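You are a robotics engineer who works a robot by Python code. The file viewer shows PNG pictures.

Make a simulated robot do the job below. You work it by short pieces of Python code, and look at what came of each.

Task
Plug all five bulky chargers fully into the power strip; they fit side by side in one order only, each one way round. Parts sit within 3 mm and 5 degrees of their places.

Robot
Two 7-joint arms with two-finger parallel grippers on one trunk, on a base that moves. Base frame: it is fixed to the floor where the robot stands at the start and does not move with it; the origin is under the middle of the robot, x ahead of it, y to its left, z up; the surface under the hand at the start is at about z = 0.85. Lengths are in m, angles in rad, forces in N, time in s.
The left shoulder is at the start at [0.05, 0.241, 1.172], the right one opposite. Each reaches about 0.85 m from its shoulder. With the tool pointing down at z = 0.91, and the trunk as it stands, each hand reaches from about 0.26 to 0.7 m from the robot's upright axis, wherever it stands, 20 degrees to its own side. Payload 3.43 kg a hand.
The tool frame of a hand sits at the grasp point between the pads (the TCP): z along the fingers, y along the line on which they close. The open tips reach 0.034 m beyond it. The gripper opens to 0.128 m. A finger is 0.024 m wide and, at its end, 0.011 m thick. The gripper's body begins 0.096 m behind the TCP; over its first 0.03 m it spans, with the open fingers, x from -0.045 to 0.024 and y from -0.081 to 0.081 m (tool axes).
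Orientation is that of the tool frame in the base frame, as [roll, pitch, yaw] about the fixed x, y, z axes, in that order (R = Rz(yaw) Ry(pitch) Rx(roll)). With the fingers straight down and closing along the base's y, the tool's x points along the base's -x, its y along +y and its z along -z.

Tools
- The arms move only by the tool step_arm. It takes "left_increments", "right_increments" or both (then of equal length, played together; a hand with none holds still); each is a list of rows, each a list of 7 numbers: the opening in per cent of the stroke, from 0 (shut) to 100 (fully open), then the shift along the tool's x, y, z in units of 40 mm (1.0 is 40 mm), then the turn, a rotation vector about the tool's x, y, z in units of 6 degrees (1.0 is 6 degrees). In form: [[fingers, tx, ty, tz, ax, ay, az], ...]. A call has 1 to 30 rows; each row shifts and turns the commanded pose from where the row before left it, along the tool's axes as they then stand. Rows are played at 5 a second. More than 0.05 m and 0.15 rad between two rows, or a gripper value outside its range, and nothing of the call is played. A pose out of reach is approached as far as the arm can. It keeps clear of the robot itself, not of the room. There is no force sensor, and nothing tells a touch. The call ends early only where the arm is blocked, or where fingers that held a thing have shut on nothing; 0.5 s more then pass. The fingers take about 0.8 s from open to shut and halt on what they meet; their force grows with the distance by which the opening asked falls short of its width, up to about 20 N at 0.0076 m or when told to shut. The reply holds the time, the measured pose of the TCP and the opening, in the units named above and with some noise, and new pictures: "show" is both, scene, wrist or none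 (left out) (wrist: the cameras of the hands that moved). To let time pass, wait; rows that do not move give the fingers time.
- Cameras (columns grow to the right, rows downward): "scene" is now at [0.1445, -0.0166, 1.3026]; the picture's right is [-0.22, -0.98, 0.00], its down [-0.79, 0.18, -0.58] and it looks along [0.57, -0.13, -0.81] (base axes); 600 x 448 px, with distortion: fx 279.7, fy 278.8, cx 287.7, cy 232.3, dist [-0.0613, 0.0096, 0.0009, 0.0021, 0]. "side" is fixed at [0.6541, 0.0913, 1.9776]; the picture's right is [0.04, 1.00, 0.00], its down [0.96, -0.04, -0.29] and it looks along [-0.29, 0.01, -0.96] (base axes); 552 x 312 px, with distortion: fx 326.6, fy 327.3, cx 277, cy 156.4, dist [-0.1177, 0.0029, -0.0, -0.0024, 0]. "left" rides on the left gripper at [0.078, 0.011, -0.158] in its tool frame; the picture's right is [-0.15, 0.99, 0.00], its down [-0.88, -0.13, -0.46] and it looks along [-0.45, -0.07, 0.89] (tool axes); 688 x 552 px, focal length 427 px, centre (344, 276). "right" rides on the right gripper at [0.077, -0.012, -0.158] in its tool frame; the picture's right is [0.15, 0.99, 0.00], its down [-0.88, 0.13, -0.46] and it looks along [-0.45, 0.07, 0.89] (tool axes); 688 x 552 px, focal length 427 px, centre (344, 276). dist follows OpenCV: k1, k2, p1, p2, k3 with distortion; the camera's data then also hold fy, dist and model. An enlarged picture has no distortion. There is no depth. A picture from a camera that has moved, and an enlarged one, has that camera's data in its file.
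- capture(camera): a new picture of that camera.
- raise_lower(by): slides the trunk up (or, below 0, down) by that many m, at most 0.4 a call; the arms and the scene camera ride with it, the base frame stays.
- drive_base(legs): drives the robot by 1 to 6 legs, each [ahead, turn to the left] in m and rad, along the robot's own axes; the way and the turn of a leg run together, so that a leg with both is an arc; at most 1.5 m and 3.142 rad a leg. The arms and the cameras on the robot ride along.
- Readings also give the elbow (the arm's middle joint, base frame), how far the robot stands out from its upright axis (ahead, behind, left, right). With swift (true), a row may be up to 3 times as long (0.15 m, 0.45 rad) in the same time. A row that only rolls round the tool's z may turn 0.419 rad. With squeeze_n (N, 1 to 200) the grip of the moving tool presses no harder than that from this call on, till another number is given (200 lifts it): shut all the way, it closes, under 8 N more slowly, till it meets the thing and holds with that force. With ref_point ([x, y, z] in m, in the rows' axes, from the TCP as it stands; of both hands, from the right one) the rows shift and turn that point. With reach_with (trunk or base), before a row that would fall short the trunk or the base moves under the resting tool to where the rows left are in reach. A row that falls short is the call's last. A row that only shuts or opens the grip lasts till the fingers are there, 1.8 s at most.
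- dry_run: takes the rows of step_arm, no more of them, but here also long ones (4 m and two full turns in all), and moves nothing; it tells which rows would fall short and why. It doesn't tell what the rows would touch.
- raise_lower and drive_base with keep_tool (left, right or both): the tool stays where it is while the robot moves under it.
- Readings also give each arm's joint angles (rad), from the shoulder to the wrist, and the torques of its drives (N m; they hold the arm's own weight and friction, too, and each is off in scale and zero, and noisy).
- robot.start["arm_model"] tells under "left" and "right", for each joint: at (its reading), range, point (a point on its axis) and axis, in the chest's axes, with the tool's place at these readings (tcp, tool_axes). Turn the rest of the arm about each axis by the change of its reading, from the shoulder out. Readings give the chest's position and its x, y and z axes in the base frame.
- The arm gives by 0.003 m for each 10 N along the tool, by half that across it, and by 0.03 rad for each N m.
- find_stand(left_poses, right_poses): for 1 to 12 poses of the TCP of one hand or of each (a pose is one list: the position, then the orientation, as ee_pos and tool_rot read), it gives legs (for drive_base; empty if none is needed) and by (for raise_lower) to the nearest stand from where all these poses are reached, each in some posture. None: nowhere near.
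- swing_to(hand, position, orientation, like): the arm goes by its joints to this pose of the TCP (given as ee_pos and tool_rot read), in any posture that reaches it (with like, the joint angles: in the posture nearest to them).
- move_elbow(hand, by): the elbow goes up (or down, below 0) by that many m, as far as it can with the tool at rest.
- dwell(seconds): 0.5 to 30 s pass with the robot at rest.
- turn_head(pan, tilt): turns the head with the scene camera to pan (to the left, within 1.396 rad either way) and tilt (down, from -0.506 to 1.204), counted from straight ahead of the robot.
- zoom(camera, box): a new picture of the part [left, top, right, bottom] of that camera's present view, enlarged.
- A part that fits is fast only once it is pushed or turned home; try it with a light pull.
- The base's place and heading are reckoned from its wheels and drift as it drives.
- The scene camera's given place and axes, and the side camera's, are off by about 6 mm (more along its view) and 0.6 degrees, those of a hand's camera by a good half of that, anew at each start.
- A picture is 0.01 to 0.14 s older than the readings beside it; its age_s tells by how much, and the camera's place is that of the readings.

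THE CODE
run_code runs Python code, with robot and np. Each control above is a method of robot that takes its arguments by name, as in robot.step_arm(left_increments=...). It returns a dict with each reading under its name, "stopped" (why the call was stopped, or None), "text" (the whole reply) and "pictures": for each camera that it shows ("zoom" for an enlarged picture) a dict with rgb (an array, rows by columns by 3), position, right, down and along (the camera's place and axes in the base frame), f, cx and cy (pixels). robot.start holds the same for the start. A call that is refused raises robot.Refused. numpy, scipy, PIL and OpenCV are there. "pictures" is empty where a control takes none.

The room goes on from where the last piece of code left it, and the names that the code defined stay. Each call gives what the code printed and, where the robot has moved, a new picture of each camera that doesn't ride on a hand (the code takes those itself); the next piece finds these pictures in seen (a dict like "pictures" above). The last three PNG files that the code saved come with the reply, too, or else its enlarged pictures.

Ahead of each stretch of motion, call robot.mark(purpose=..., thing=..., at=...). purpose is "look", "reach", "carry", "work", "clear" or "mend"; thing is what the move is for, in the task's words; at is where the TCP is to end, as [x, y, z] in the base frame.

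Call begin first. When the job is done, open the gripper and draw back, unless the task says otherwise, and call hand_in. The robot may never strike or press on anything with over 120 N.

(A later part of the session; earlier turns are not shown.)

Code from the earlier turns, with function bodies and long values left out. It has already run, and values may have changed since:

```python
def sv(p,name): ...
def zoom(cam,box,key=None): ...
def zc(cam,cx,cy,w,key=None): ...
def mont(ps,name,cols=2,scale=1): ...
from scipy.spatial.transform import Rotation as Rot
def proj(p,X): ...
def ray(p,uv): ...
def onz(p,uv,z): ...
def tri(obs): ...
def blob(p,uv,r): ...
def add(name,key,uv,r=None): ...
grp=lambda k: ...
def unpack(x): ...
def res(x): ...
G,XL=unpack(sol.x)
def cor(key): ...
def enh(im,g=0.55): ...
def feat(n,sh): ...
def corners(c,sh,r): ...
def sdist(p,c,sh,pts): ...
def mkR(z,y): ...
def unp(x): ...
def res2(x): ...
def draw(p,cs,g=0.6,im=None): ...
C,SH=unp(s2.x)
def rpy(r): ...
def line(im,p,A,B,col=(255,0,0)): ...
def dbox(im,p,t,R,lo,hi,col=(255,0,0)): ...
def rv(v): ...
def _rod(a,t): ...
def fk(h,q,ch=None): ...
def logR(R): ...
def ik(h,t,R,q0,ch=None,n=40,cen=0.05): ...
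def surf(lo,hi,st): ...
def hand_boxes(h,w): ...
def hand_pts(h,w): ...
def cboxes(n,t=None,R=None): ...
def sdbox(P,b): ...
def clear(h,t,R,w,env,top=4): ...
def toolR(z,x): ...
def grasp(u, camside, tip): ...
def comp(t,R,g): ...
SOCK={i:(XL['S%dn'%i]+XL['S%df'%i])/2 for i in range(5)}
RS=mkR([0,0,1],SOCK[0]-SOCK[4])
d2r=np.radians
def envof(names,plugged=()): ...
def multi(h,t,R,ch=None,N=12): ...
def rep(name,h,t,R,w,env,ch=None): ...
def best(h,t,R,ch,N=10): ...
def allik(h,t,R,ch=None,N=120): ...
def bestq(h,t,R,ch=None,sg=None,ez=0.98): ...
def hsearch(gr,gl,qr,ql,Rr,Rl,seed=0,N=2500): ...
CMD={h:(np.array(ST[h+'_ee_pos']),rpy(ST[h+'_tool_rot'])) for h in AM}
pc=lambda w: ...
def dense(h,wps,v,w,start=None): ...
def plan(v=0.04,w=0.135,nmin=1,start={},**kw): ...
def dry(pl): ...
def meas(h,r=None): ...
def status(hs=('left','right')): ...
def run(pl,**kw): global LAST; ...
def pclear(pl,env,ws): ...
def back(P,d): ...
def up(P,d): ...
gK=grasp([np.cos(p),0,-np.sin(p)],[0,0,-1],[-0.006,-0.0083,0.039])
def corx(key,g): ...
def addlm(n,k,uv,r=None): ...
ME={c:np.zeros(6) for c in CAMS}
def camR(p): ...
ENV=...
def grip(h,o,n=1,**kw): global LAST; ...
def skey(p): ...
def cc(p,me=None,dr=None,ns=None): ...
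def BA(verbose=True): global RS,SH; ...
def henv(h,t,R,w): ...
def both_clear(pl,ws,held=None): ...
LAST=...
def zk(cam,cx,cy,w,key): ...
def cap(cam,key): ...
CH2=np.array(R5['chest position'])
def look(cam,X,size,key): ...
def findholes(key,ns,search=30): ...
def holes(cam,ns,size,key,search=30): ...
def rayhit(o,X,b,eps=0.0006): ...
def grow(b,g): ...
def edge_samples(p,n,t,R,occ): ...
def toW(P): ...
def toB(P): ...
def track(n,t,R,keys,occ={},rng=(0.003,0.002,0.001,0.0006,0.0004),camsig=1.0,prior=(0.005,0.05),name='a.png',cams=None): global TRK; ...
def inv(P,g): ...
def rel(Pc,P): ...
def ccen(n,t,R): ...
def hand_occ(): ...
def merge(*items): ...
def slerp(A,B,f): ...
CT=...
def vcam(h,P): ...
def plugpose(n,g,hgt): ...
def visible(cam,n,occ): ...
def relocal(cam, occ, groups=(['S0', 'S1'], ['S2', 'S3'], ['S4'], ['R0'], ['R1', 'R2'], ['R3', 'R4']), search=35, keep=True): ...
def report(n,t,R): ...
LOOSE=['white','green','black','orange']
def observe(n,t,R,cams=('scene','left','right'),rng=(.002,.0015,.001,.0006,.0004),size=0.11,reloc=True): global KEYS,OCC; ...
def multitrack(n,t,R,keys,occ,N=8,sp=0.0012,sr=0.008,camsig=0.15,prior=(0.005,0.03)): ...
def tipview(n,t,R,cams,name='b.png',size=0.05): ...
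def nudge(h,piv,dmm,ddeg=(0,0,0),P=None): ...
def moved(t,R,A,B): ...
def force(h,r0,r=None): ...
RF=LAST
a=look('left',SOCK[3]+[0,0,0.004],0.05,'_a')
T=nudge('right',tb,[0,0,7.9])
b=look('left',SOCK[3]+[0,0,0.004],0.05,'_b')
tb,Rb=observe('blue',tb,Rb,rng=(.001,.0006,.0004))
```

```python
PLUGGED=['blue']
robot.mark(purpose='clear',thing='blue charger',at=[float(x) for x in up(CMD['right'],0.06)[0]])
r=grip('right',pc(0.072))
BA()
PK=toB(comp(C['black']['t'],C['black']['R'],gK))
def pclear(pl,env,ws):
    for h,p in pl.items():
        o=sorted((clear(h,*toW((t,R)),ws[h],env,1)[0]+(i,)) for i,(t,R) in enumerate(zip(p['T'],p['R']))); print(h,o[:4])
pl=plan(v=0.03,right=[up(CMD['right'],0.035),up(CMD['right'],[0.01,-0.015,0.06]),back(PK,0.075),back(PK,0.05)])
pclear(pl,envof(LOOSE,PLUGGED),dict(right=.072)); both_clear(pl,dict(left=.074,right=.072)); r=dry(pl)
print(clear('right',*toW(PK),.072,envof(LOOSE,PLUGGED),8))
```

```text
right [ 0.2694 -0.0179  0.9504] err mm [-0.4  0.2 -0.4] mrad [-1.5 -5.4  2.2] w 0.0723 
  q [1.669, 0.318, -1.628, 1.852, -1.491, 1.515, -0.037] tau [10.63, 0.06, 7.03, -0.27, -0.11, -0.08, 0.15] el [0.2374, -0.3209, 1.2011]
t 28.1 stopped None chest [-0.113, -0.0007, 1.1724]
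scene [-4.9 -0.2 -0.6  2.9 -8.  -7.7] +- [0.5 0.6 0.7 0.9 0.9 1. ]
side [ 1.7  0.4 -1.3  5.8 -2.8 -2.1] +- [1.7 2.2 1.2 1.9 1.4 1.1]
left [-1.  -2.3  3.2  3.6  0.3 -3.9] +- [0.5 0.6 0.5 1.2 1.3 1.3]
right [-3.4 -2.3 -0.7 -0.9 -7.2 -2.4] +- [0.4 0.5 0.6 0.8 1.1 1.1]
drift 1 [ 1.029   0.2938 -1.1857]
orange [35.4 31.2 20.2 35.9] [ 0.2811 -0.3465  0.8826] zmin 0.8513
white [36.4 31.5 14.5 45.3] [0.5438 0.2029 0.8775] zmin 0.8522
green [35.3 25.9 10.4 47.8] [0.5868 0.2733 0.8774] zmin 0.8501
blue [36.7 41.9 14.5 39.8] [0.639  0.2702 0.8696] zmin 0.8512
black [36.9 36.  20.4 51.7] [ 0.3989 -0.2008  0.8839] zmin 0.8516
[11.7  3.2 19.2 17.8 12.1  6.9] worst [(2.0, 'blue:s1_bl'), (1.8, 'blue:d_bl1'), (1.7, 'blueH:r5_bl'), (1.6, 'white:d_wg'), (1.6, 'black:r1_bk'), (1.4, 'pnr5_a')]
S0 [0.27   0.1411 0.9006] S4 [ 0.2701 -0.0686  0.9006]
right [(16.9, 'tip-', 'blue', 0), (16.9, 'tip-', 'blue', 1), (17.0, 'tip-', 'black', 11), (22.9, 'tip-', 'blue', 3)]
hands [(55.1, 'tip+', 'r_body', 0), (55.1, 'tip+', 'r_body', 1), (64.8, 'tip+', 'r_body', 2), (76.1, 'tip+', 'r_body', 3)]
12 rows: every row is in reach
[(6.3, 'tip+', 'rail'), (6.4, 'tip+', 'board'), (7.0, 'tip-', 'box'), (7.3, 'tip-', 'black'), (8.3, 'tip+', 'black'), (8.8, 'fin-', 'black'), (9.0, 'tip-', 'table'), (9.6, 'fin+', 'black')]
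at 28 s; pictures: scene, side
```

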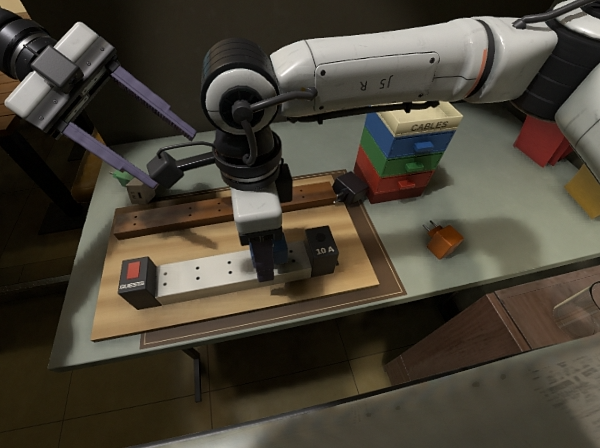

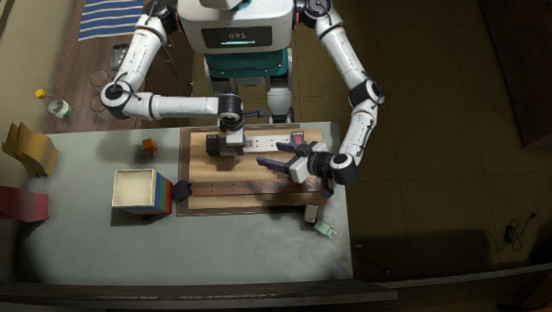

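```python
robot.mark(purpose='reach',thing='black charger',at=[float(x) for x in PK[0]])
r=run(pl)
tk,Rk=observe('black',C['black']['t'],C['black']['R'],cams=('scene','right'),reloc=False,size=0.14)
def camtool(h,p):
    R=camR(p)@(CT[h][1]@rv(ME[h][3:])).T; return p['position']-R@(CT[h][0]+CT[h][1]@ME[h][:3]),R
g=rel((tk,Rk),camtool('right',TRK[1])); print(gK[1].T@(g[0]-gK[0]),logR(gK[1].T@g[1]))
g=rel((tk,Rk),toW(meas('right'))); print(gK[1].T@(g[0]-gK[0]),logR(gK[1].T@g[1]))
mont([enh(look('scene',SOCK[3]+[0,0,.02],0.13,'_a')['rgb']),enh(cap('right','_b')['rgb'])],'b.png')
```

```text
right [ 0.4029 -0.211   0.9496] err mm [-1.  -1.2 -0.8] mrad [-5.4  5.  -2.4] w 0.0723 
  q [1.71, 0.653, -1.754, 1.765, -1.801, 1.557, -0.925] tau [11.6, -1.21, 7.45, -0.52, -0.42, 0.06, 0.21] el [0.193, -0.4129, 1.2042]
t 30.8 stopped None chest [-0.1129, -0.0002, 1.1735]
a.png tile 688 552
black shift mm [-0.8 -0.3  0.7] rot deg [-0.12 -0.22 -0.12] cam mrad [-0.  -0.4 -0.7  0. ] [(111, 102), (139, 139)]
[-0.0006 -0.0018 -0.0497] [ 0.0051 -0.0101 -0.001 ]
[ 0.0001 -0.0019 -0.0504] [ 0.0045 -0.0065 -0.0009]
b.png tile 688 552
at 31 s; pictures: scene, side, a.png, b.png
```

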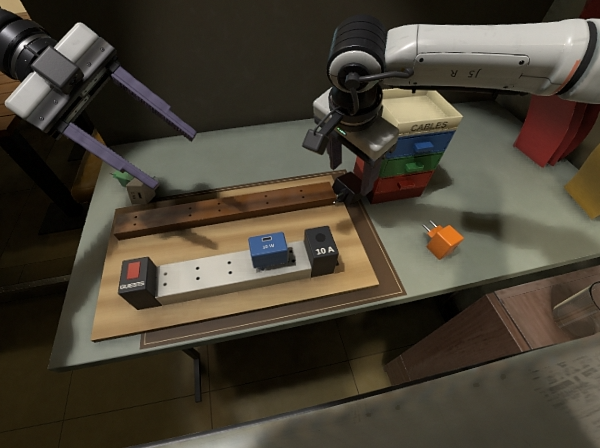

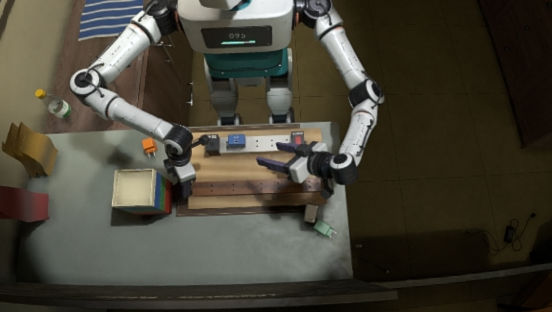

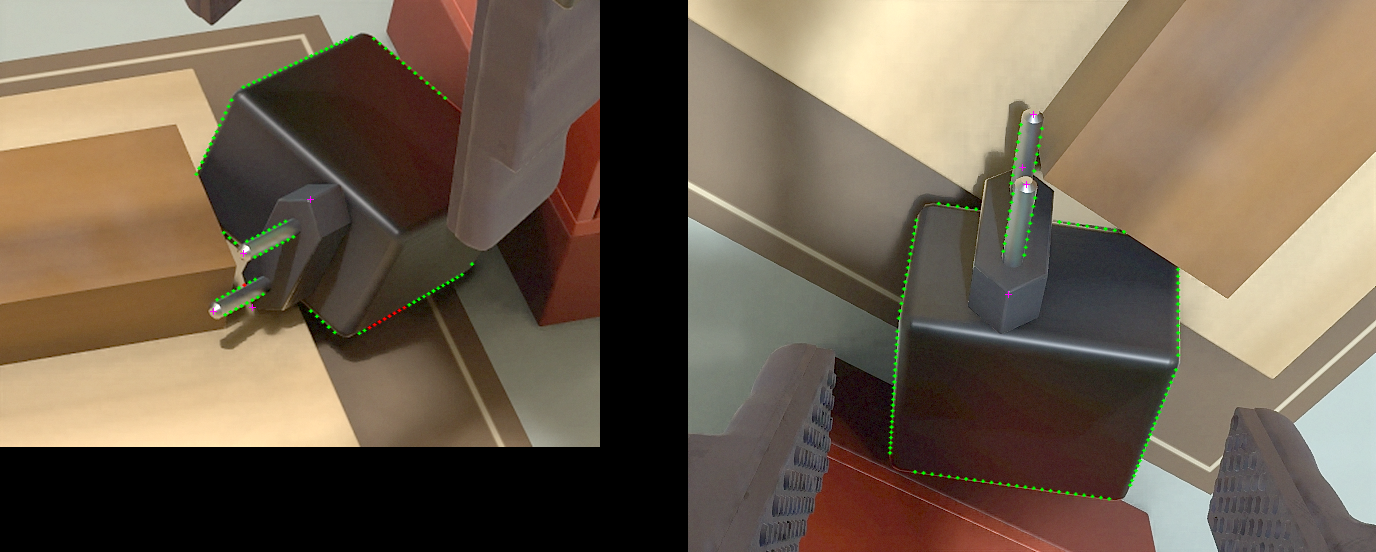

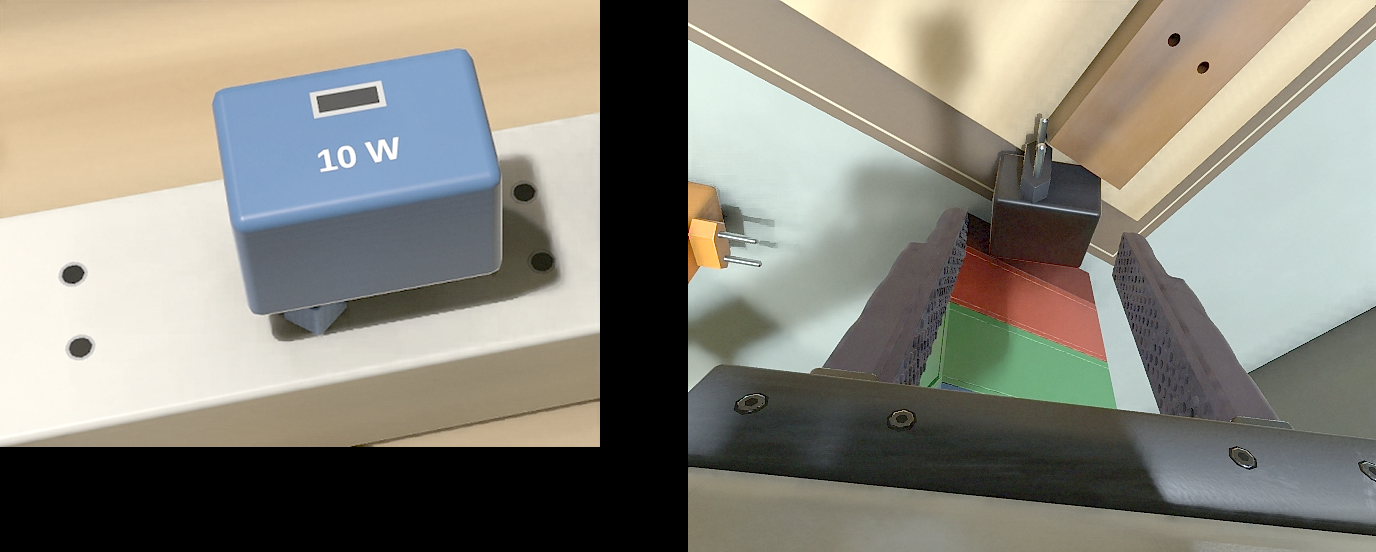

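```python
PK2=(PK[0]+PK[1]@[0.0003,0.0017,0],PK[1])
r=run(plan(v=0.018,right=[PK2]))
if not r['stopped'] and np.linalg.norm(meas('right')[0]-PK2[0])<0.0035: r=grip('right',0)
tk,Rk=observe('black',tk,Rk,cams=('scene','right'),reloc=False,size=0.14)
g=rel((tk,Rk),camtool('right',TRK[1])); print(gK[1].T@(g[0]-gK[0]),logR(gK[1].T@g[1])); gKa=g
th=d2r(22); gK2=grasp([0,np.sin(th),np.cos(th)],[0,1,0],[0,-0.008,0.026])
qk=np.array(LAST['right_joint angles']); ql=np.array(LAST['left_joint angles'])
tp,Rp=comp(SOCK[2],RS,gK2); qp=bestq('left',tp,Rp,CH2,-1,1.1)[0]
HK=hsearch(gKa,gK2,[qk,qk],[ql,qp],[PK[1],PK[1]],[CMD['left'][1],Rp])
```

```text
right [ 0.4159 -0.2202  0.9042] err mm [-1.5 -0.4  1. ] mrad [-5.4  5.  -2.4] w 0.0723 
  q [1.628, 0.646, -1.792, 1.702, -1.876, 1.471, -0.946] tau [12.31, 0.39, 6.97, 0.18, -0.4, 0.16, 0.15] el [0.1975, -0.4129, 1.1823]
t 32.3 stopped None chest [-0.113, -0.0001, 1.1735]
right [ 0.4169 -0.2202  0.9046] err mm [-0.5 -0.4  1.4] mrad [-6.5 -1.9 -0.5] w 0.0558 
  q [1.628, 0.651, -1.792, 1.71, -1.883, 1.466, -0.946] tau [12.21, -0.97, 7.68, 0.0, -0.29, -0.43, 0.19] el [0.1962, -0.4139, 1.1816]
t 33.5 stopped None chest [-0.1131, -0.0004, 1.1735]
a.png tile 688 552
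black shift mm [ 0.1 -0.8  0.4] rot deg [ 1.42  0.38 -0.09] cam mrad [ 0.4 -0.3 -0.3 -0.3] [(58, 48), (100, 99)]
[-0.     -0.0009 -0.0011] [ 0.0087 -0.0037  0.019 ]
11.51 [ 0.2796 -0.0561  1.064 ] 
 [[ 0.5669 -0.6064  0.5577]
 [ 0.8223  0.3751 -0.428 ]
 [ 0.0504  0.7012  0.7112]]
    [ 1.66  0.8  -1.85  1.56 -0.01  1.28  1.85] 0.71 [ 0.17 -0.45  1.19] [ 0.4574 -0.88    0.1278] [-0.3444 -0.3078 -0.8869]
    [ 1.19  0.51 -0.88  1.67  2.1  -1.42 -1.57] 0.58 [0.2  0.38 1.08] [0.3547 0.7906 0.4991] [ 0.7435  0.0851 -0.6633]
11.39 [ 0.26   -0.1     1.0401] 
 [[ 0.5042 -0.6616  0.5551]
 [ 0.8597  0.3237 -0.3951]
 [ 0.0817  0.6764  0.732 ]]
    [ 1.7   0.98 -1.98  1.69  0.01  1.25  1.71] 0.59 [ 0.13 -0.49  1.19] [ 0.3871 -0.9148  0.1149] [-0.3406 -0.2577 -0.9042]
    [ 1.16  0.37 -0.9   1.65  1.99 -1.44 -1.56] 0.57 [0.21 0.34 1.07] [0.3978 0.7484 0.5307] [ 0.7665  0.0467 -0.6405]
11.5 [ 0.2942 -0.0854  1.0807] 
 [[ 0.5795 -0.6006  0.5509]
 [ 0.815   0.4206 -0.3986]
 [ 0.0077  0.6799  0.7332]]
    [ 1.7   0.79 -1.88  1.45  0.03  1.44  1.81] 0.57 [ 0.17 -0.45  1.2 ] [ 0.4898 -0.8648  0.1106] [-0.3138 -0.2932 -0.9031]
    [ 1.26  0.41 -0.88  1.61  2.03 -1.42 -1.48] 0.59 [0.22 0.35 1.1 ] [0.3124 0.788  0.5305] [ 0.7527  0.1353 -0.6443]
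at 34 s; pictures: scene, side, a.png
```

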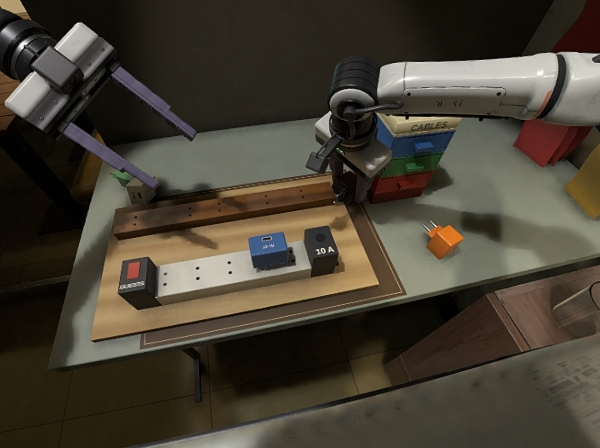

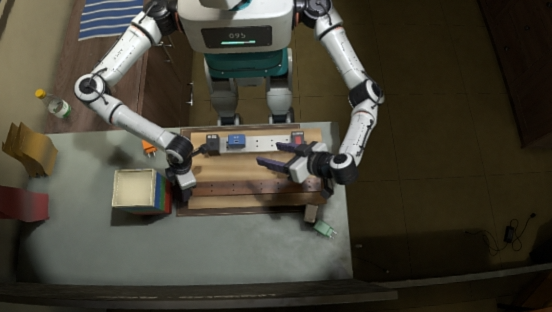

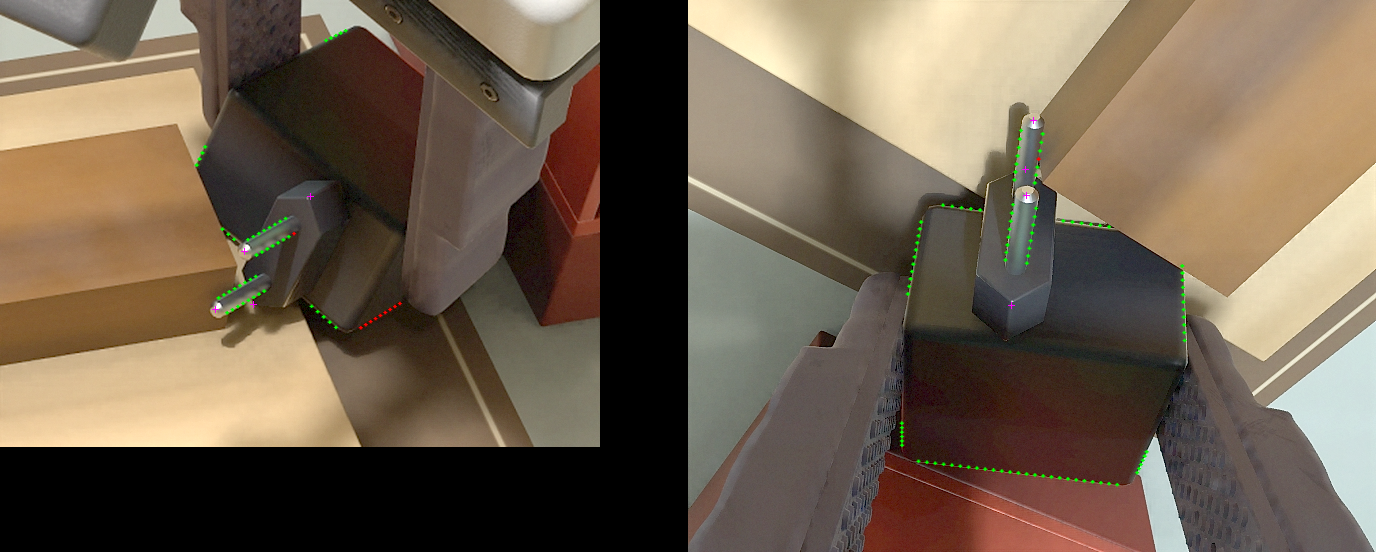

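```python
LOOSE=['white','green','orange']
RH=rv([d2r(-3),0,0])@rv([0,0,d2r(-10)])@HK[1][2]; tH=np.array([0.275,-0.035,1.05])
HR=comp(tH,RH,gKa); HL=comp(tH,RH,gK2)
print(HR[0],-HR[1][:,2],bestq('right',*HR,CH2,1,1.1)); print(HL[0],-HL[1][:,2],bestq('left',*HL,CH2,-1,1.05),bestq('left',*back(HL,0.07),CH2,-1,1.05))
print(clear('left',*HL,.056,henv('right',*HR,.056)))
def held_clear(pl,h,n,g,env):
    P=np.vstack([surf(b[2],b[3],0.004) for b in cboxes(n).values()]); o=[]
    for i,(t,R) in enumerate(zip(pl[h]['T'],pl[h]['R'])):
        tc,Rc=toW(inv((t,R),g)); W=P@Rc.T+tc
        o.append(min((round(float(sdbox(W,b).min())*1000,1),m,i) for m,b in env.items()))
    print('held',sorted(o)[:5])
def qpath(h,p,ch=None):
    q=np.array(LAST[h+'_joint angles']); out=[]
    for t,R in zip(p['T'],p['R']):
        q,e,m,P=ik(h,t,R,q,LAST['chest position'],n=8,cen=0.02); out.append((q,e,m,P))
    return out
def arm_clear(h,p,env):
    o=[]; Q=qpath(h,p)
    for i,(q,e,m,P) in enumerate(Q):
        W=np.vstack([np.linspace(P[1],P[3],12),np.linspace(P[3],P[5],20)])
        o.append(min((round(float(sdbox(W,b).min()-0.055)*1000,1),n,i) for n,b in env.items()))
    print(h,'arm',sorted(o)[:2],'margin',round(min(x[2] for x in Q),2),'err',round(max(x[1] for x in Q),4),'end',np.round(Q[-1][0],2),np.round(Q[-1][3][3],2))
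A=CMD['right']; w1=back(A,0.035); w2=(A[0]+[-0.05,0.06,0.10],slerp(A[1],HR[1],0.1))
plr=plan(v=0.03,right=[w1,w2,HR]); pll=plan(v=0.02,w=0.1,left=[back(HL,0.07)],lo=pc(0.056))
pl=merge((plr,0),(pll,len(plr['right']['rows'])-len(pll['left']['rows'])))
E=envof(LOOSE,PLUGGED); pclear(pl,E,dict(left=.056,right=.056)); both_clear(pl,dict(left=.056,right=.056),('right','black',gKa)); held_clear(pl,'right','black',gKa,E); arm_clear('right',pl['right'],E); r=dry(pl)
```

```text
[ 0.2819 -0.0386  1.0824] [ 0.2224 -0.9608  0.1654] (array([ 1.67,  0.94, -1.87,  1.85, -0.03,  0.89,  1.86]), 0.67, array([ 0.14, -0.48,  1.19]))
[0.2907 0.0054 1.0882] [0.5217 0.6948 0.495 ] (array([ 1.39,  0.52, -1.18,  1.46,  2.38, -1.51, -1.97]), 0.48, array([0.21, 0.38, 1.13])) (array([ 1.54,  0.55, -1.29,  1.26,  2.52, -1.65, -2.09]), 0.34, array([0.21, 0.39, 1.17]))
[(12.0, 'tip+', 'r_tip-'), (13.3, 'tip+', 'r_fin-'), (16.0, 'tip+', 'r_fin+'), (16.0, 'tip+', 'r_tip+')]
right [(6.9, 'tip+', 'rail', 0), (16.2, 'tip+', 'rail', 1), (30.9, 'wrist', 'box', 23), (32.9, 'tip-', 'box', 2)]
left [(115.6, 'tip-', 'guests', 0), (115.6, 'tip-', 'guests', 1), (115.6, 'tip-', 'guests', 2), (115.6, 'tip-', 'guests', 3)]
hands [(26.2, 'tip+', 'black', 23), (28.2, 'tip+', 'black', 22), (34.9, 'tip+', 'black', 21), (43.7, 'tip+', 'black', 20)]
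held [(-4.9, 'rail', 0), (8.0, 'box', 1), (20.7, 'box', 2), (37.2, 'box', 3), (49.0, 'tenA', 6)]
right arm [(26.6, 'box', 23), (34.5, 'box', 22)] margin 0.02 err 0.1482 end [ 0.54  0.06  0.03  1.84 -1.46  1.86 -2.98] [ 0.11 -0.26  0.92]
24 rows: right hand would fall short: row 20, 21, 22, 23, 24 (row 20: joint 7 at its end (1 is at the shoulder); short by 0.002 m and 0.052 rad; another posture of the arm reaches the last pose; with reach_with the robot looks for a place from which the rows are in reach)
at 34 s; pictures: scene, side
```

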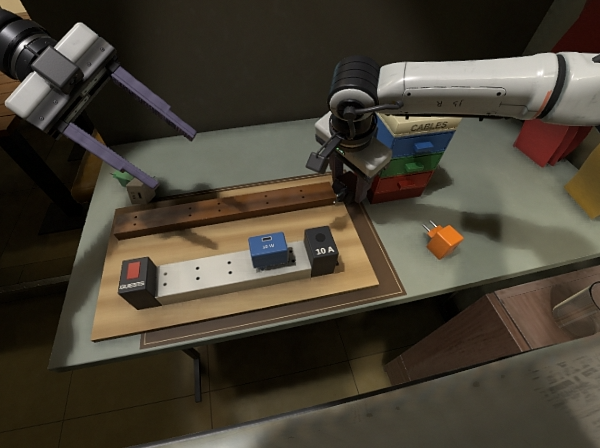

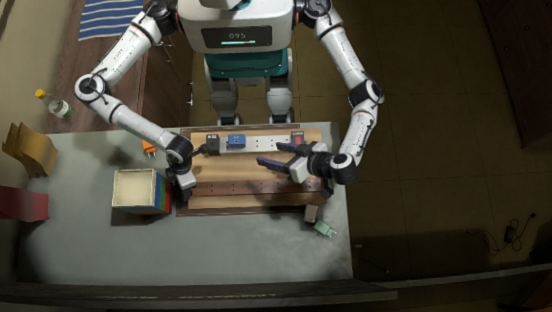

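```python
W=corners(C['black'],SH,SH['r'])@Rk.T+tk; print(W, 'y range',W[:,1].min()-SH['r'],W[:,1].max()+SH['r'],XL['Cfm'])
print([onz(cc('s_box'),q,0.8515) for q in[(129,399),(318,367),(59,262)]])
def jrots(h,q0,q1,fs): return [fk(h,np.array(q0)+f*(np.array(q1)-np.array(q0)),CH2)[1] for f in fs]
w1=up(A,0.022); w2=(A[0]+[-0.025,0.03,0.075],A[1])
qa=ik('right',*w2,LAST['right_joint angles'],CH2)[0]; qb=bestq('right',*HR,CH2,1,1.1)[0]; fs=[.25,.5,.75]
mids=[(w2[0]+(HR[0]-w2[0])*np.array([f**.8,f**.8,f**.6]),R) for f,R in zip(fs,jrots('right',qa,qb,fs))]
plr=plan(v=0.03,w=0.145,right=[w1,w2]+mids+[HR])
pl=merge((plr,0),(pll,len(plr['right']['rows'])-len(pll['left']['rows'])))
pclear(pl,E,dict(left=.056,right=.056)); both_clear(pl,dict(left=.056,right=.056),('right','black',gKa)); held_clear(pl,'right','black',gKa,E); arm_clear('right',pl['right'],E); print(len(pl['right']['rows']))
print(pl['right']['T'][:5]-A[0])
r=dry(plan(v=0.05,w=0.2,right=[w1,w2]+mids+[HR]))
```

```text
[[ 0.4362 -0.1939  0.869 ]
 [ 0.459  -0.232   0.86  ]
 [ 0.3929 -0.2185  0.8633]
 [ 0.4157 -0.2566  0.8542]
 [ 0.4362 -0.2009  0.8987]
 [ 0.4591 -0.239   0.8897]
 [ 0.3929 -0.2255  0.893 ]
 [ 0.4158 -0.2636  0.8839]] y range -0.2667899815509348 -0.19071683580753174 [ 0.4432 -0.1883  0.8867]
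[array([ 0.3911, -0.2699,  0.8515]), array([ 0.3889, -0.3905,  0.8515]), array([ 0.5004, -0.2703,  0.8515])]
right [(-7.9, 'cam', 'box', 26), (-4.3, 'cam', 'box', 27), (-3.7, 'cam', 'box', 25), (1.1, 'cam', 'box', 28)]
left [(115.6, 'tip-', 'guests', 0), (115.6, 'tip-', 'guests', 1), (115.6, 'tip-', 'guests', 2), (115.6, 'tip-', 'guests', 3)]
hands [(26.2, 'tip+', 'black', 32), (28.3, 'tip+', 'black', 31), (34.4, 'tip+', 'black', 30), (44.3, 'tip+', 'r_tip-', 31)]
held [(-3.1, 'rail', 0), (2.9, 'box', 1), (16.4, 'box', 2), (33.5, 'box', 3), (39.4, 'tenA', 9)]
right arm [(23.4, 'box', 30), (24.7, 'box', 31)] margin 0.37 err 0.0 end [ 1.63  0.95 -1.81  1.84 -0.08  0.89  1.89] [ 0.13 -0.48  1.18]
33
[[ 0.      0.      0.0118]
 [-0.0022  0.0026  0.0349]
 [-0.0137  0.0162  0.0583]
 [-0.0273  0.033   0.0784]
 [-0.0378  0.0469  0.0932]]
24 rows: every row is in reach
at 34 s; pictures: scene, side
```

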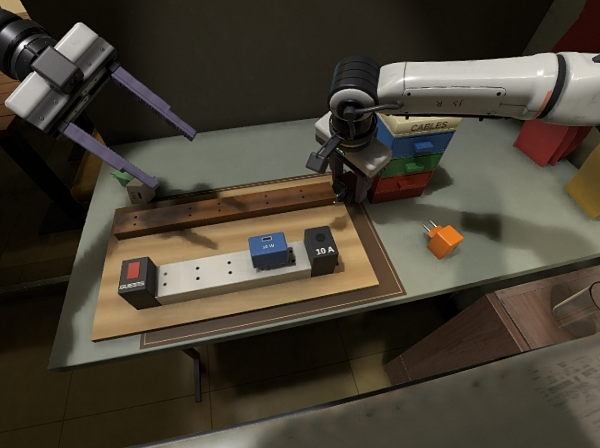

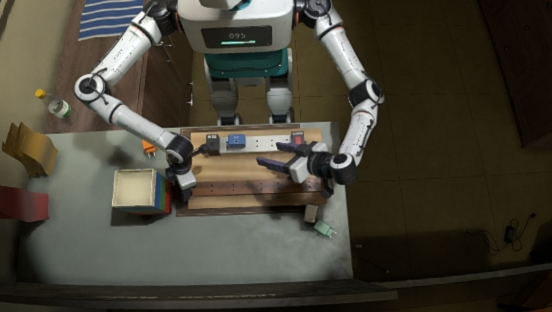

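```python
def hsearch2(gr,gl,qr,ql,cond=None,seed=0,N=4000,top=3,lo=[.25,-.1,1.03],hi=[.42,.12,1.14]):
    rng=np.random.default_rng(seed)
    def cost(t,R):
        c=0; info=[]
        for h,g,qs,sg in(('right',gr,qr,1),('left',gl,ql,-1)):
            tt,RR=comp(t,R,g); Q,m,el=allik(h,tt,RR,CH2,36)
            k=(el[:,2]>1.05)&(el[:,2]<1.3)&(Q[:,1]<1.35)&(Q[:,5]*sg>0.3)&(m>0.1)
            if cond and h=='right': k&=cond(Q)
            if not k.any(): return 99,None
            cc=sum(np.linalg.norm(Q-q,axis=1) for q in qs)+8*np.maximum(0.5-m,0)
            i=np.argmin(np.where(k,cc,99)); c+=cc[i]+100*max(0,0.1-sdbox((tt-0.236*RR[:,2])[None],ENV['box'])[0])+100*max(0,1.05-(tt-0.236*RR[:,2])[2]); info.append((np.round(Q[i],2),round(m[i],2),np.round(el[i],2),-RR[:,2],RR[:,0]))
        return c,info
    S=[]
    for R in Rot.random(N,random_state=seed).as_matrix():
        if (R@gr[1])[1,2]<-0.3 or (R@gl[1])[1,2]>0.2 or (R@gr[1])[2,2]>0.3 or (R@gl[1])[2,2]>0.4: continue
        t=np.array([0.32,0.0,1.1]); S.append((cost(t,R)[0],t,R))
    S.sort(key=lambda s:s[0]); out=[]
    for c,t,R in S[:top]:
        for i in range(300):
            t2=np.clip(t+rng.normal(0,0.012,3),lo,hi); R2=rv(rng.normal(0,0.07,3))@R; c2=cost(t2,R2)[0]
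            if c2<c: c,t,R=c2,t2,R2
        out.append((c,t,R)); print(round(c,2),t,'\n',R.T); [print('   ',*i) for i in (cost(t,R)[1] or [])]
    return out
HK2=hsearch2(gKa,gK2,[qk,qk],[ql,qp],lambda Q:Q[:,6]<0)
print(); HK3=hsearch2(gKa,gK2,[qk,qk],[ql,qp],lambda Q:Q[:,6]>0,top=2)
```

```text
8.83 [ 0.3648 -0.0173  1.095 ] 
 [[-0.5726 -0.8038  0.1615]
 [ 0.5304 -0.2129  0.8206]
 [-0.6252  0.5555  0.5483]]
    [ 1.3   1.   -1.58  1.99  0.43  0.48 -0.05] 0.53 [ 0.12 -0.49  1.12] [-0.1849 -0.9722 -0.1434] [ 0.8181 -0.0714 -0.5706]
    [ 1.66  0.56 -1.15  2.01  1.49 -1.46 -2.24] 0.5 [0.21 0.39 1.2 ] [-0.381   0.4353  0.8157] [ 0.726  -0.4055  0.5554]
8.88 [ 0.321  -0.0026  1.1188] 
 [[-0.3898 -0.9063  0.1636]
 [ 0.6491 -0.1443  0.7469]
 [-0.6532  0.3973  0.6445]]
    [ 1.59  0.97 -1.89  2.01  0.6   0.68 -0.01] 0.51 [ 0.13 -0.49  1.17] [-0.0138 -0.9818 -0.1894] [ 0.7481  0.1155 -0.6534]
    [ 1.92  0.53 -1.26  2.02  1.69 -1.53 -1.94] 0.48 [0.2  0.38 1.27] [-0.3625  0.3143  0.8774] [ 0.8466 -0.2826  0.451 ]
10.43 [0.2593 0.12   1.1062] 
 [[-0.325  -0.6799  0.6573]
 [ 0.9141 -0.0476  0.4028]
 [-0.2426  0.7317  0.637 ]]
    [ 1.68  0.62 -1.62  2.26 -2.33  0.31 -2.68] 0.25 [ 0.2  -0.41  1.2 ] [-0.1668 -0.9553  0.2441] [ 0.3558 -0.2891 -0.8887]
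    [ 1.55  1.1  -1.05  1.94  2.3  -1.52 -2.52] 0.48 [0.09 0.51 1.18] [0.1175 0.6606 0.7415] [ 0.9384 -0.3182  0.1348]

7.82 [0.3885 0.0038 1.1133] 
 [[ 0.0786 -0.8121  0.5782]
 [ 0.6788  0.4684  0.5655]
 [-0.7301  0.3481  0.5881]]
    [ 1.58  0.52 -1.54  1.15 -0.22  1.41  1.04] 0.6 [ 0.22 -0.38  1.17] [ 0.4294 -0.881   0.1989] [ 0.5783  0.099  -0.8098]
    [ 1.53  0.58 -0.98  2.01  1.42 -1.49 -1.54] 0.51 [0.21 0.4  1.17] [-0.4226  0.4982  0.7571] [0.9029 0.3039 0.304 ]
7.64 [ 0.398  -0.0911  1.1285] 
 [[-0.1719 -0.9044  0.3906]
 [ 0.4349  0.2861  0.8538]
 [-0.8839  0.3166  0.3441]]
    [ 1.51  0.81 -1.45  1.3  -0.23  1.4   0.63] 0.61 [ 0.17 -0.45  1.16] [ 0.2924 -0.9433  0.157 ] [ 0.8419  0.1761 -0.5101]
    [ 1.71  0.28 -1.25  2.01  1.03 -1.49 -1.45] 0.5 [0.24 0.31 1.22] [-0.6566  0.4007  0.6389] [0.7344 0.1467 0.6627]
at 34 s; pictures: none, as the robot has not moved
```

```python
def mkcarry(tH,RH):
    HR=comp(tH,RH,gKa); HL=comp(tH,RH,gK2)
    b=bestq('right',*HR,CH2,1,1.12); print(-HR[1][:,2],b,'\n',-HL[1][:,2],bestq('left',*HL,CH2,-1,1.05),bestq('left',*back(HL,0.065),CH2,-1,1.05)); qb=b[0]
    mids=[(w2[0]+(HR[0]-w2[0])*np.array([f**.8,f**.7,f**.7]),R) for f,R in zip(fs,jrots('right',qa,qb,fs))]
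    plr=plan(v=0.03,w=0.145,right=[w1,w2]+mids+[HR]); pll=plan(v=0.02,w=0.1,left=[back(HL,0.065)],lo=pc(0.056))
    pl=merge((plr,0),(pll,max(0,len(plr['right']['rows'])-len(pll['left']['rows'])-6)))
    pclear(pl,E,dict(left=.056,right=.056)); both_clear(pl,dict(left=.056,right=.056),('right','black',gKa)); held_clear(pl,'right','black',gKa,E); arm_clear('right',pl['right'],E); print(len(pl['right']['rows']),len(pll['left']['rows']))
    if len(pl['right']['rows'])<=30: dry(pl)
    return pl,HR,HL
c1=mkcarry(np.array([0.37,0.0,1.11]),rv([0,0,d2r(-12)])@HK3[0][2])
print(); c2=mkcarry(np.array([0.38,-0.01,1.11]),rv([d2r(-5),0,0])@slerp(HK3[0][2],HK3[1][2],0.4))
```

```text
[ 0.2368 -0.951   0.1989] (array([ 1.58,  0.74, -1.56,  1.54, -0.24,  1.03,  1.11]), 0.97, array([ 0.18, -0.44,  1.18])) 
 [-0.3098  0.5752  0.7571] (array([ 1.47,  0.62, -0.91,  1.98,  1.54, -1.47, -1.79]), 0.53, array([0.2 , 0.41, 1.16])) (array([ 1.66,  0.75, -0.96,  1.98,  1.76, -1.46, -1.82]), 0.53, array([0.17, 0.44, 1.2 ]))
right [(9.6, 'tip+', 'rail', 0), (14.1, 'tip-', 'box', 1), (27.8, 'tip-', 'box', 2), (48.8, 'tip-', 'box', 3)]
left [(115.6, 'tip-', 'guests', 0), (115.6, 'tip-', 'guests', 1), (115.6, 'tip-', 'guests', 2), (115.6, 'tip-', 'guests', 3)]
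hands [(21.6, 'tip+', 'black', 26), (23.7, 'tip+', 'black', 25), (28.6, 'tip+', 'black', 24), (36.0, 'tip+', 'black', 23)]
held [(-3.1, 'rail', 0), (2.8, 'box', 1), (16.1, 'box', 2), (33.9, 'box', 3), (55.3, 'box', 4)]
right arm [(63.8, 'box', 0), (64.9, 'box', 26)] margin 0.38 err 0.0 end [ 1.59  0.74 -1.58  1.53 -0.23  1.04  1.1 ] [ 0.18 -0.44  1.18]
27 13
27 rows: every row is in reach

[ 0.3733 -0.8881  0.2683] (array([ 1.76,  0.61, -1.82,  1.31, -0.07,  1.29,  0.81]), 0.72, array([ 0.2 , -0.4 ,  1.22])) 
 [-0.5206  0.5157  0.6805] (array([ 1.29,  0.46, -0.77,  2.16,  1.13, -1.65, -1.57]), 0.35, array([0.22, 0.36, 1.11])) (array([ 1.43,  0.56, -0.71,  2.23,  1.35, -1.69, -1.5 ]), 0.29, array([0.21, 0.4 , 1.15]))
right [(9.5, 'tip+', 'rail', 0), (14.1, 'tip-', 'box', 1), (27.5, 'tip-', 'box', 2), (48.1, 'tip-', 'box', 3)]
left [(115.6, 'tip-', 'guests', 0), (115.6, 'tip-', 'guests', 1), (115.6, 'tip-', 'guests', 2), (115.6, 'tip-', 'guests', 3)]
hands [(21.6, 'tip+', 'black', 24), (23.8, 'tip+', 'black', 23), (28.8, 'tip+', 'black', 22), (36.3, 'tip+', 'black', 21)]
held [(-3.1, 'rail', 0), (2.7, 'box', 1), (15.9, 'box', 2), (33.3, 'box', 3), (53.8, 'box', 4)]
right arm [(63.7, 'box', 0), (78.0, 'box', 24)] margin 0.33 err 0.0 end [ 1.65  0.62 -1.64  1.3  -0.21  1.3   0.9 ] [ 0.2  -0.41  1.19]
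25 14
25 rows: every row is in reach
at 34 s; pictures: scene, side
```

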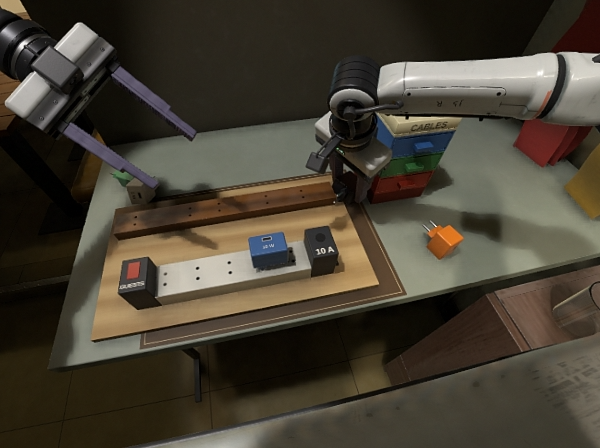

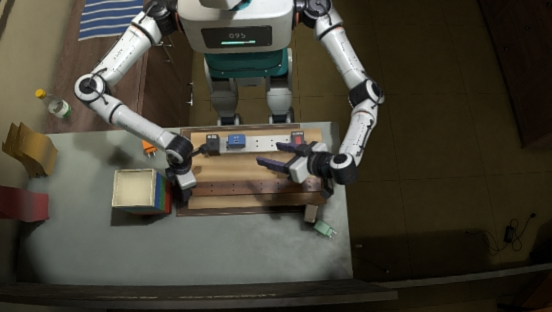

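```python
pl,HR,HL=c1
robot.mark(purpose='carry',thing='black charger',at=[float(x) for x in HR[0]])
r=run(pl)
def inhand(h,g):
    return inv(camtool(h,cc(cap(h,'_'+h))),g)
tk,Rk=observe('black',*inhand('right',gKa),reloc=False,size=0.14)
g=rel((tk,Rk),camtool('left',TRK[1])); print('left off',gK2[1].T@(g[0]-gK2[0]),logR(gK2[1].T@g[1]))
g=rel((tk,Rk),toW(meas('left'))); print('left off',gK2[1].T@(g[0]-gK2[0]),logR(gK2[1].T@g[1]))
```

```text
right [ 0.3484 -0.0121  1.1324] err mm [ 0.  -0.5 -0.2] mrad [-0.8 -0.8 -2. ] w 0.0558 
  q [1.457, 0.735, -1.384, 1.536, -0.382, 1.065, 1.213] tau [12.34, 0.2, 8.37, 0.15, 0.99, -0.21, 0.09] el [0.1788, -0.4327, 1.1459]
left [0.315  0.0664 1.1973] err mm [-1.6 -0.8  1.6] mrad [ 4.1 -5.6 -4.1] w 0.056 
  q [1.497, 0.634, -0.731, 1.979, 1.649, -1.637, -1.794] tau [11.18, -0.08, 5.23, -1.0, -0.24, 0.7, 0.01] el [0.1935, 0.41, 1.168]
t 39.4 stopped None chest [-0.1129, -0.0001, 1.1731]
a.png tile 688 552
black shift mm [-1.1  0.4  0.5] rot deg [-0.34  2.12 -0.17] cam mrad [-2.  -3.6  2.2 -0.2  3.  -2.8] [(86, 85), (36, 32), (105, 87)]
left off [-0.0036  0.0011 -0.0664] [-0.03    0.0064  0.0157]
left off [-0.0026  0.001  -0.0669] [-0.0301  0.0077  0.0188]
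at 39 s; pictures: scene, side, a.png
```

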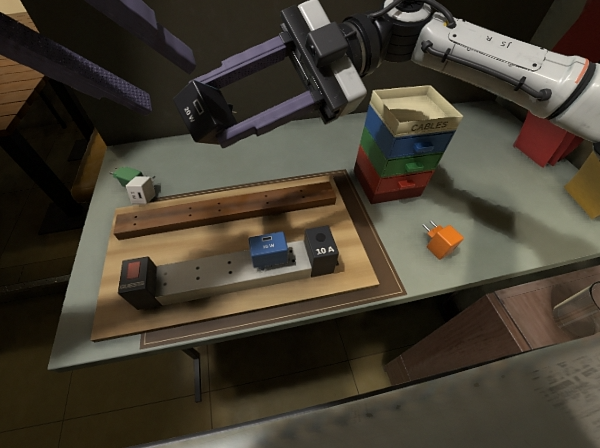

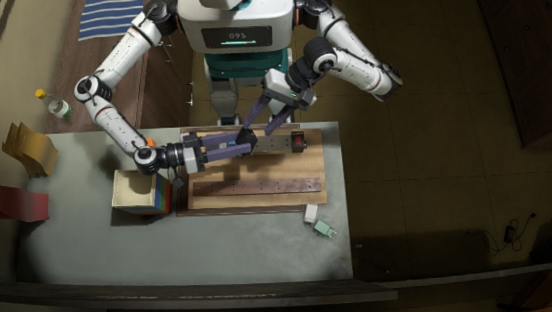

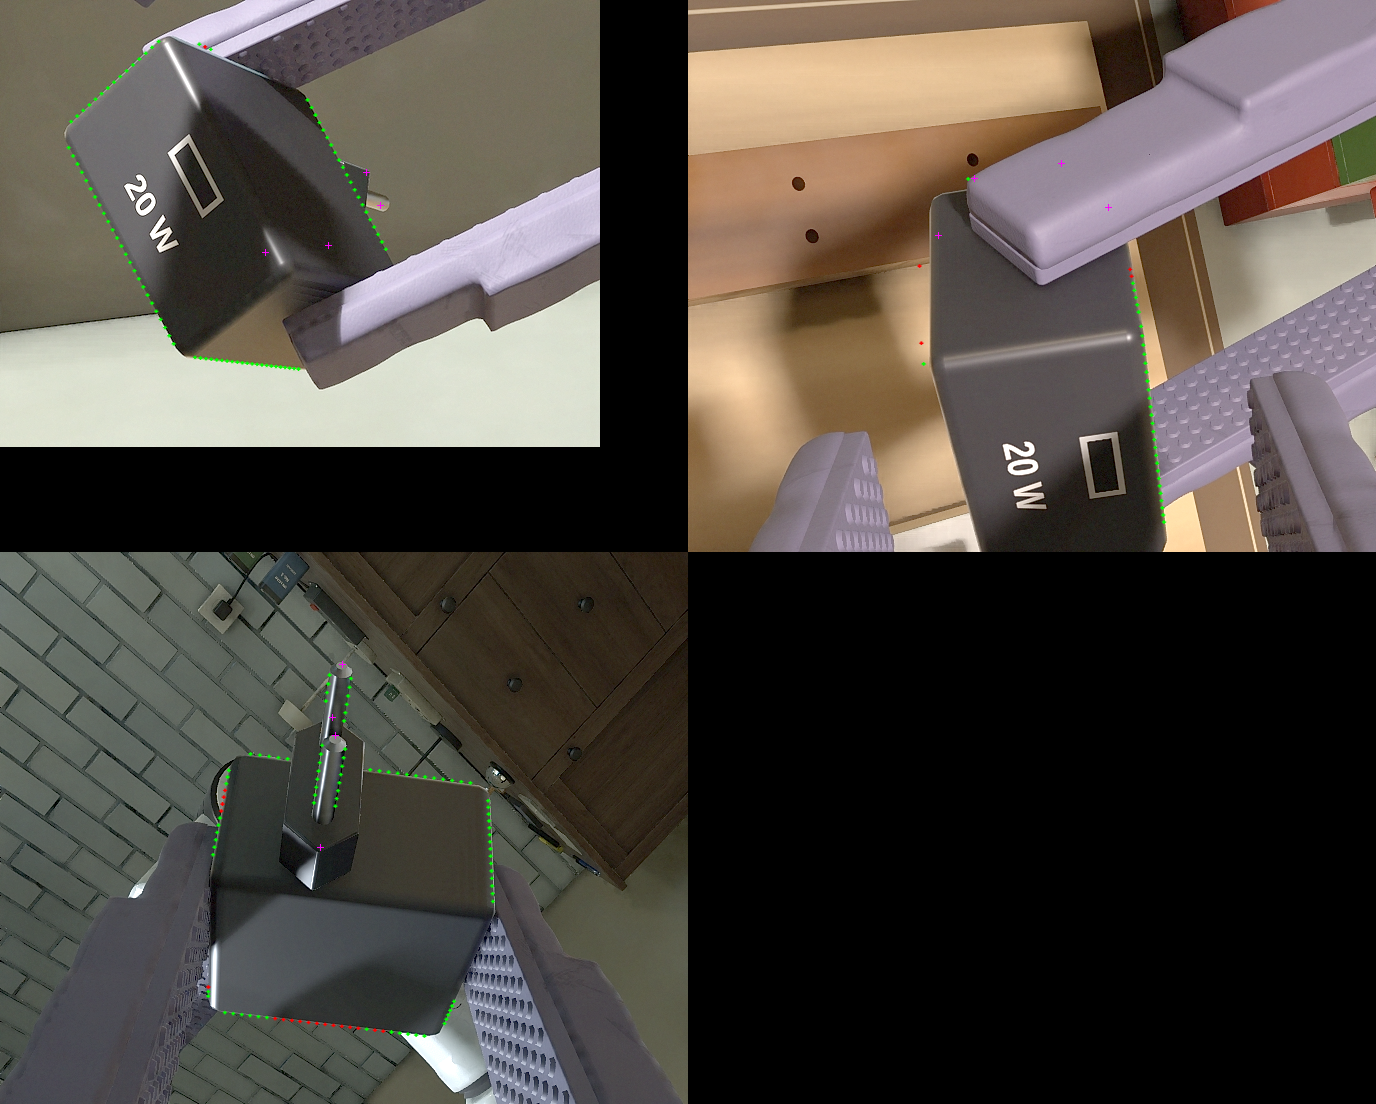

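```python
t0,R0=inhand('right',gKa)
look('left',t0+R0@[0,-.008,.04],0.13,KEYS[1])
tk,Rk=multitrack('black',t0,R0,KEYS,OCC,N=12,sp=0.0015,sr=0.004,camsig=2,prior=(0.005,0.01))
def offs(h,Pc,g0,cam=None):
    o=[]
    for P in([camtool(h,cam)] if cam else [])+[toW(meas(h)),toW(fk(h,LAST[h+'_joint angles'],LAST['chest position'])[:2])]:
        g=rel(Pc,P); o.append(np.r_[g0[1].T@(g[0]-g0[0]),logR(g0[1].T@g[1])]); print(h,'off',np.round(o[-1]*1000,1))
    return np.mean(o,0)
o=offs('left',(tk,Rk),gK2,TRK[1])
```

```text
[1.35, 1.34, 1.34, 1.32, 1.32, 1.31, 1.31, 1.3, 1.3, 1.27, 1.22, 1.18]
a.png tile 688 552
black shift mm [ 0.3 -0.1 -0. ] rot deg [-0.05 -0.07  0.06] cam mrad [-1.   0.5  0.  -0.2  1.4  0.6] [(22, 22), (35, 32), (105, 102)]
left off [ -3.1   4.7 -66.8   4.5   1.8   7.4]
left off [ -2.1   4.6 -67.3   4.4   3.   10.4]
left off [ -1.9   5.2 -68.1   3.4   2.5   8.9]
at 39 s; pictures: a.png
```

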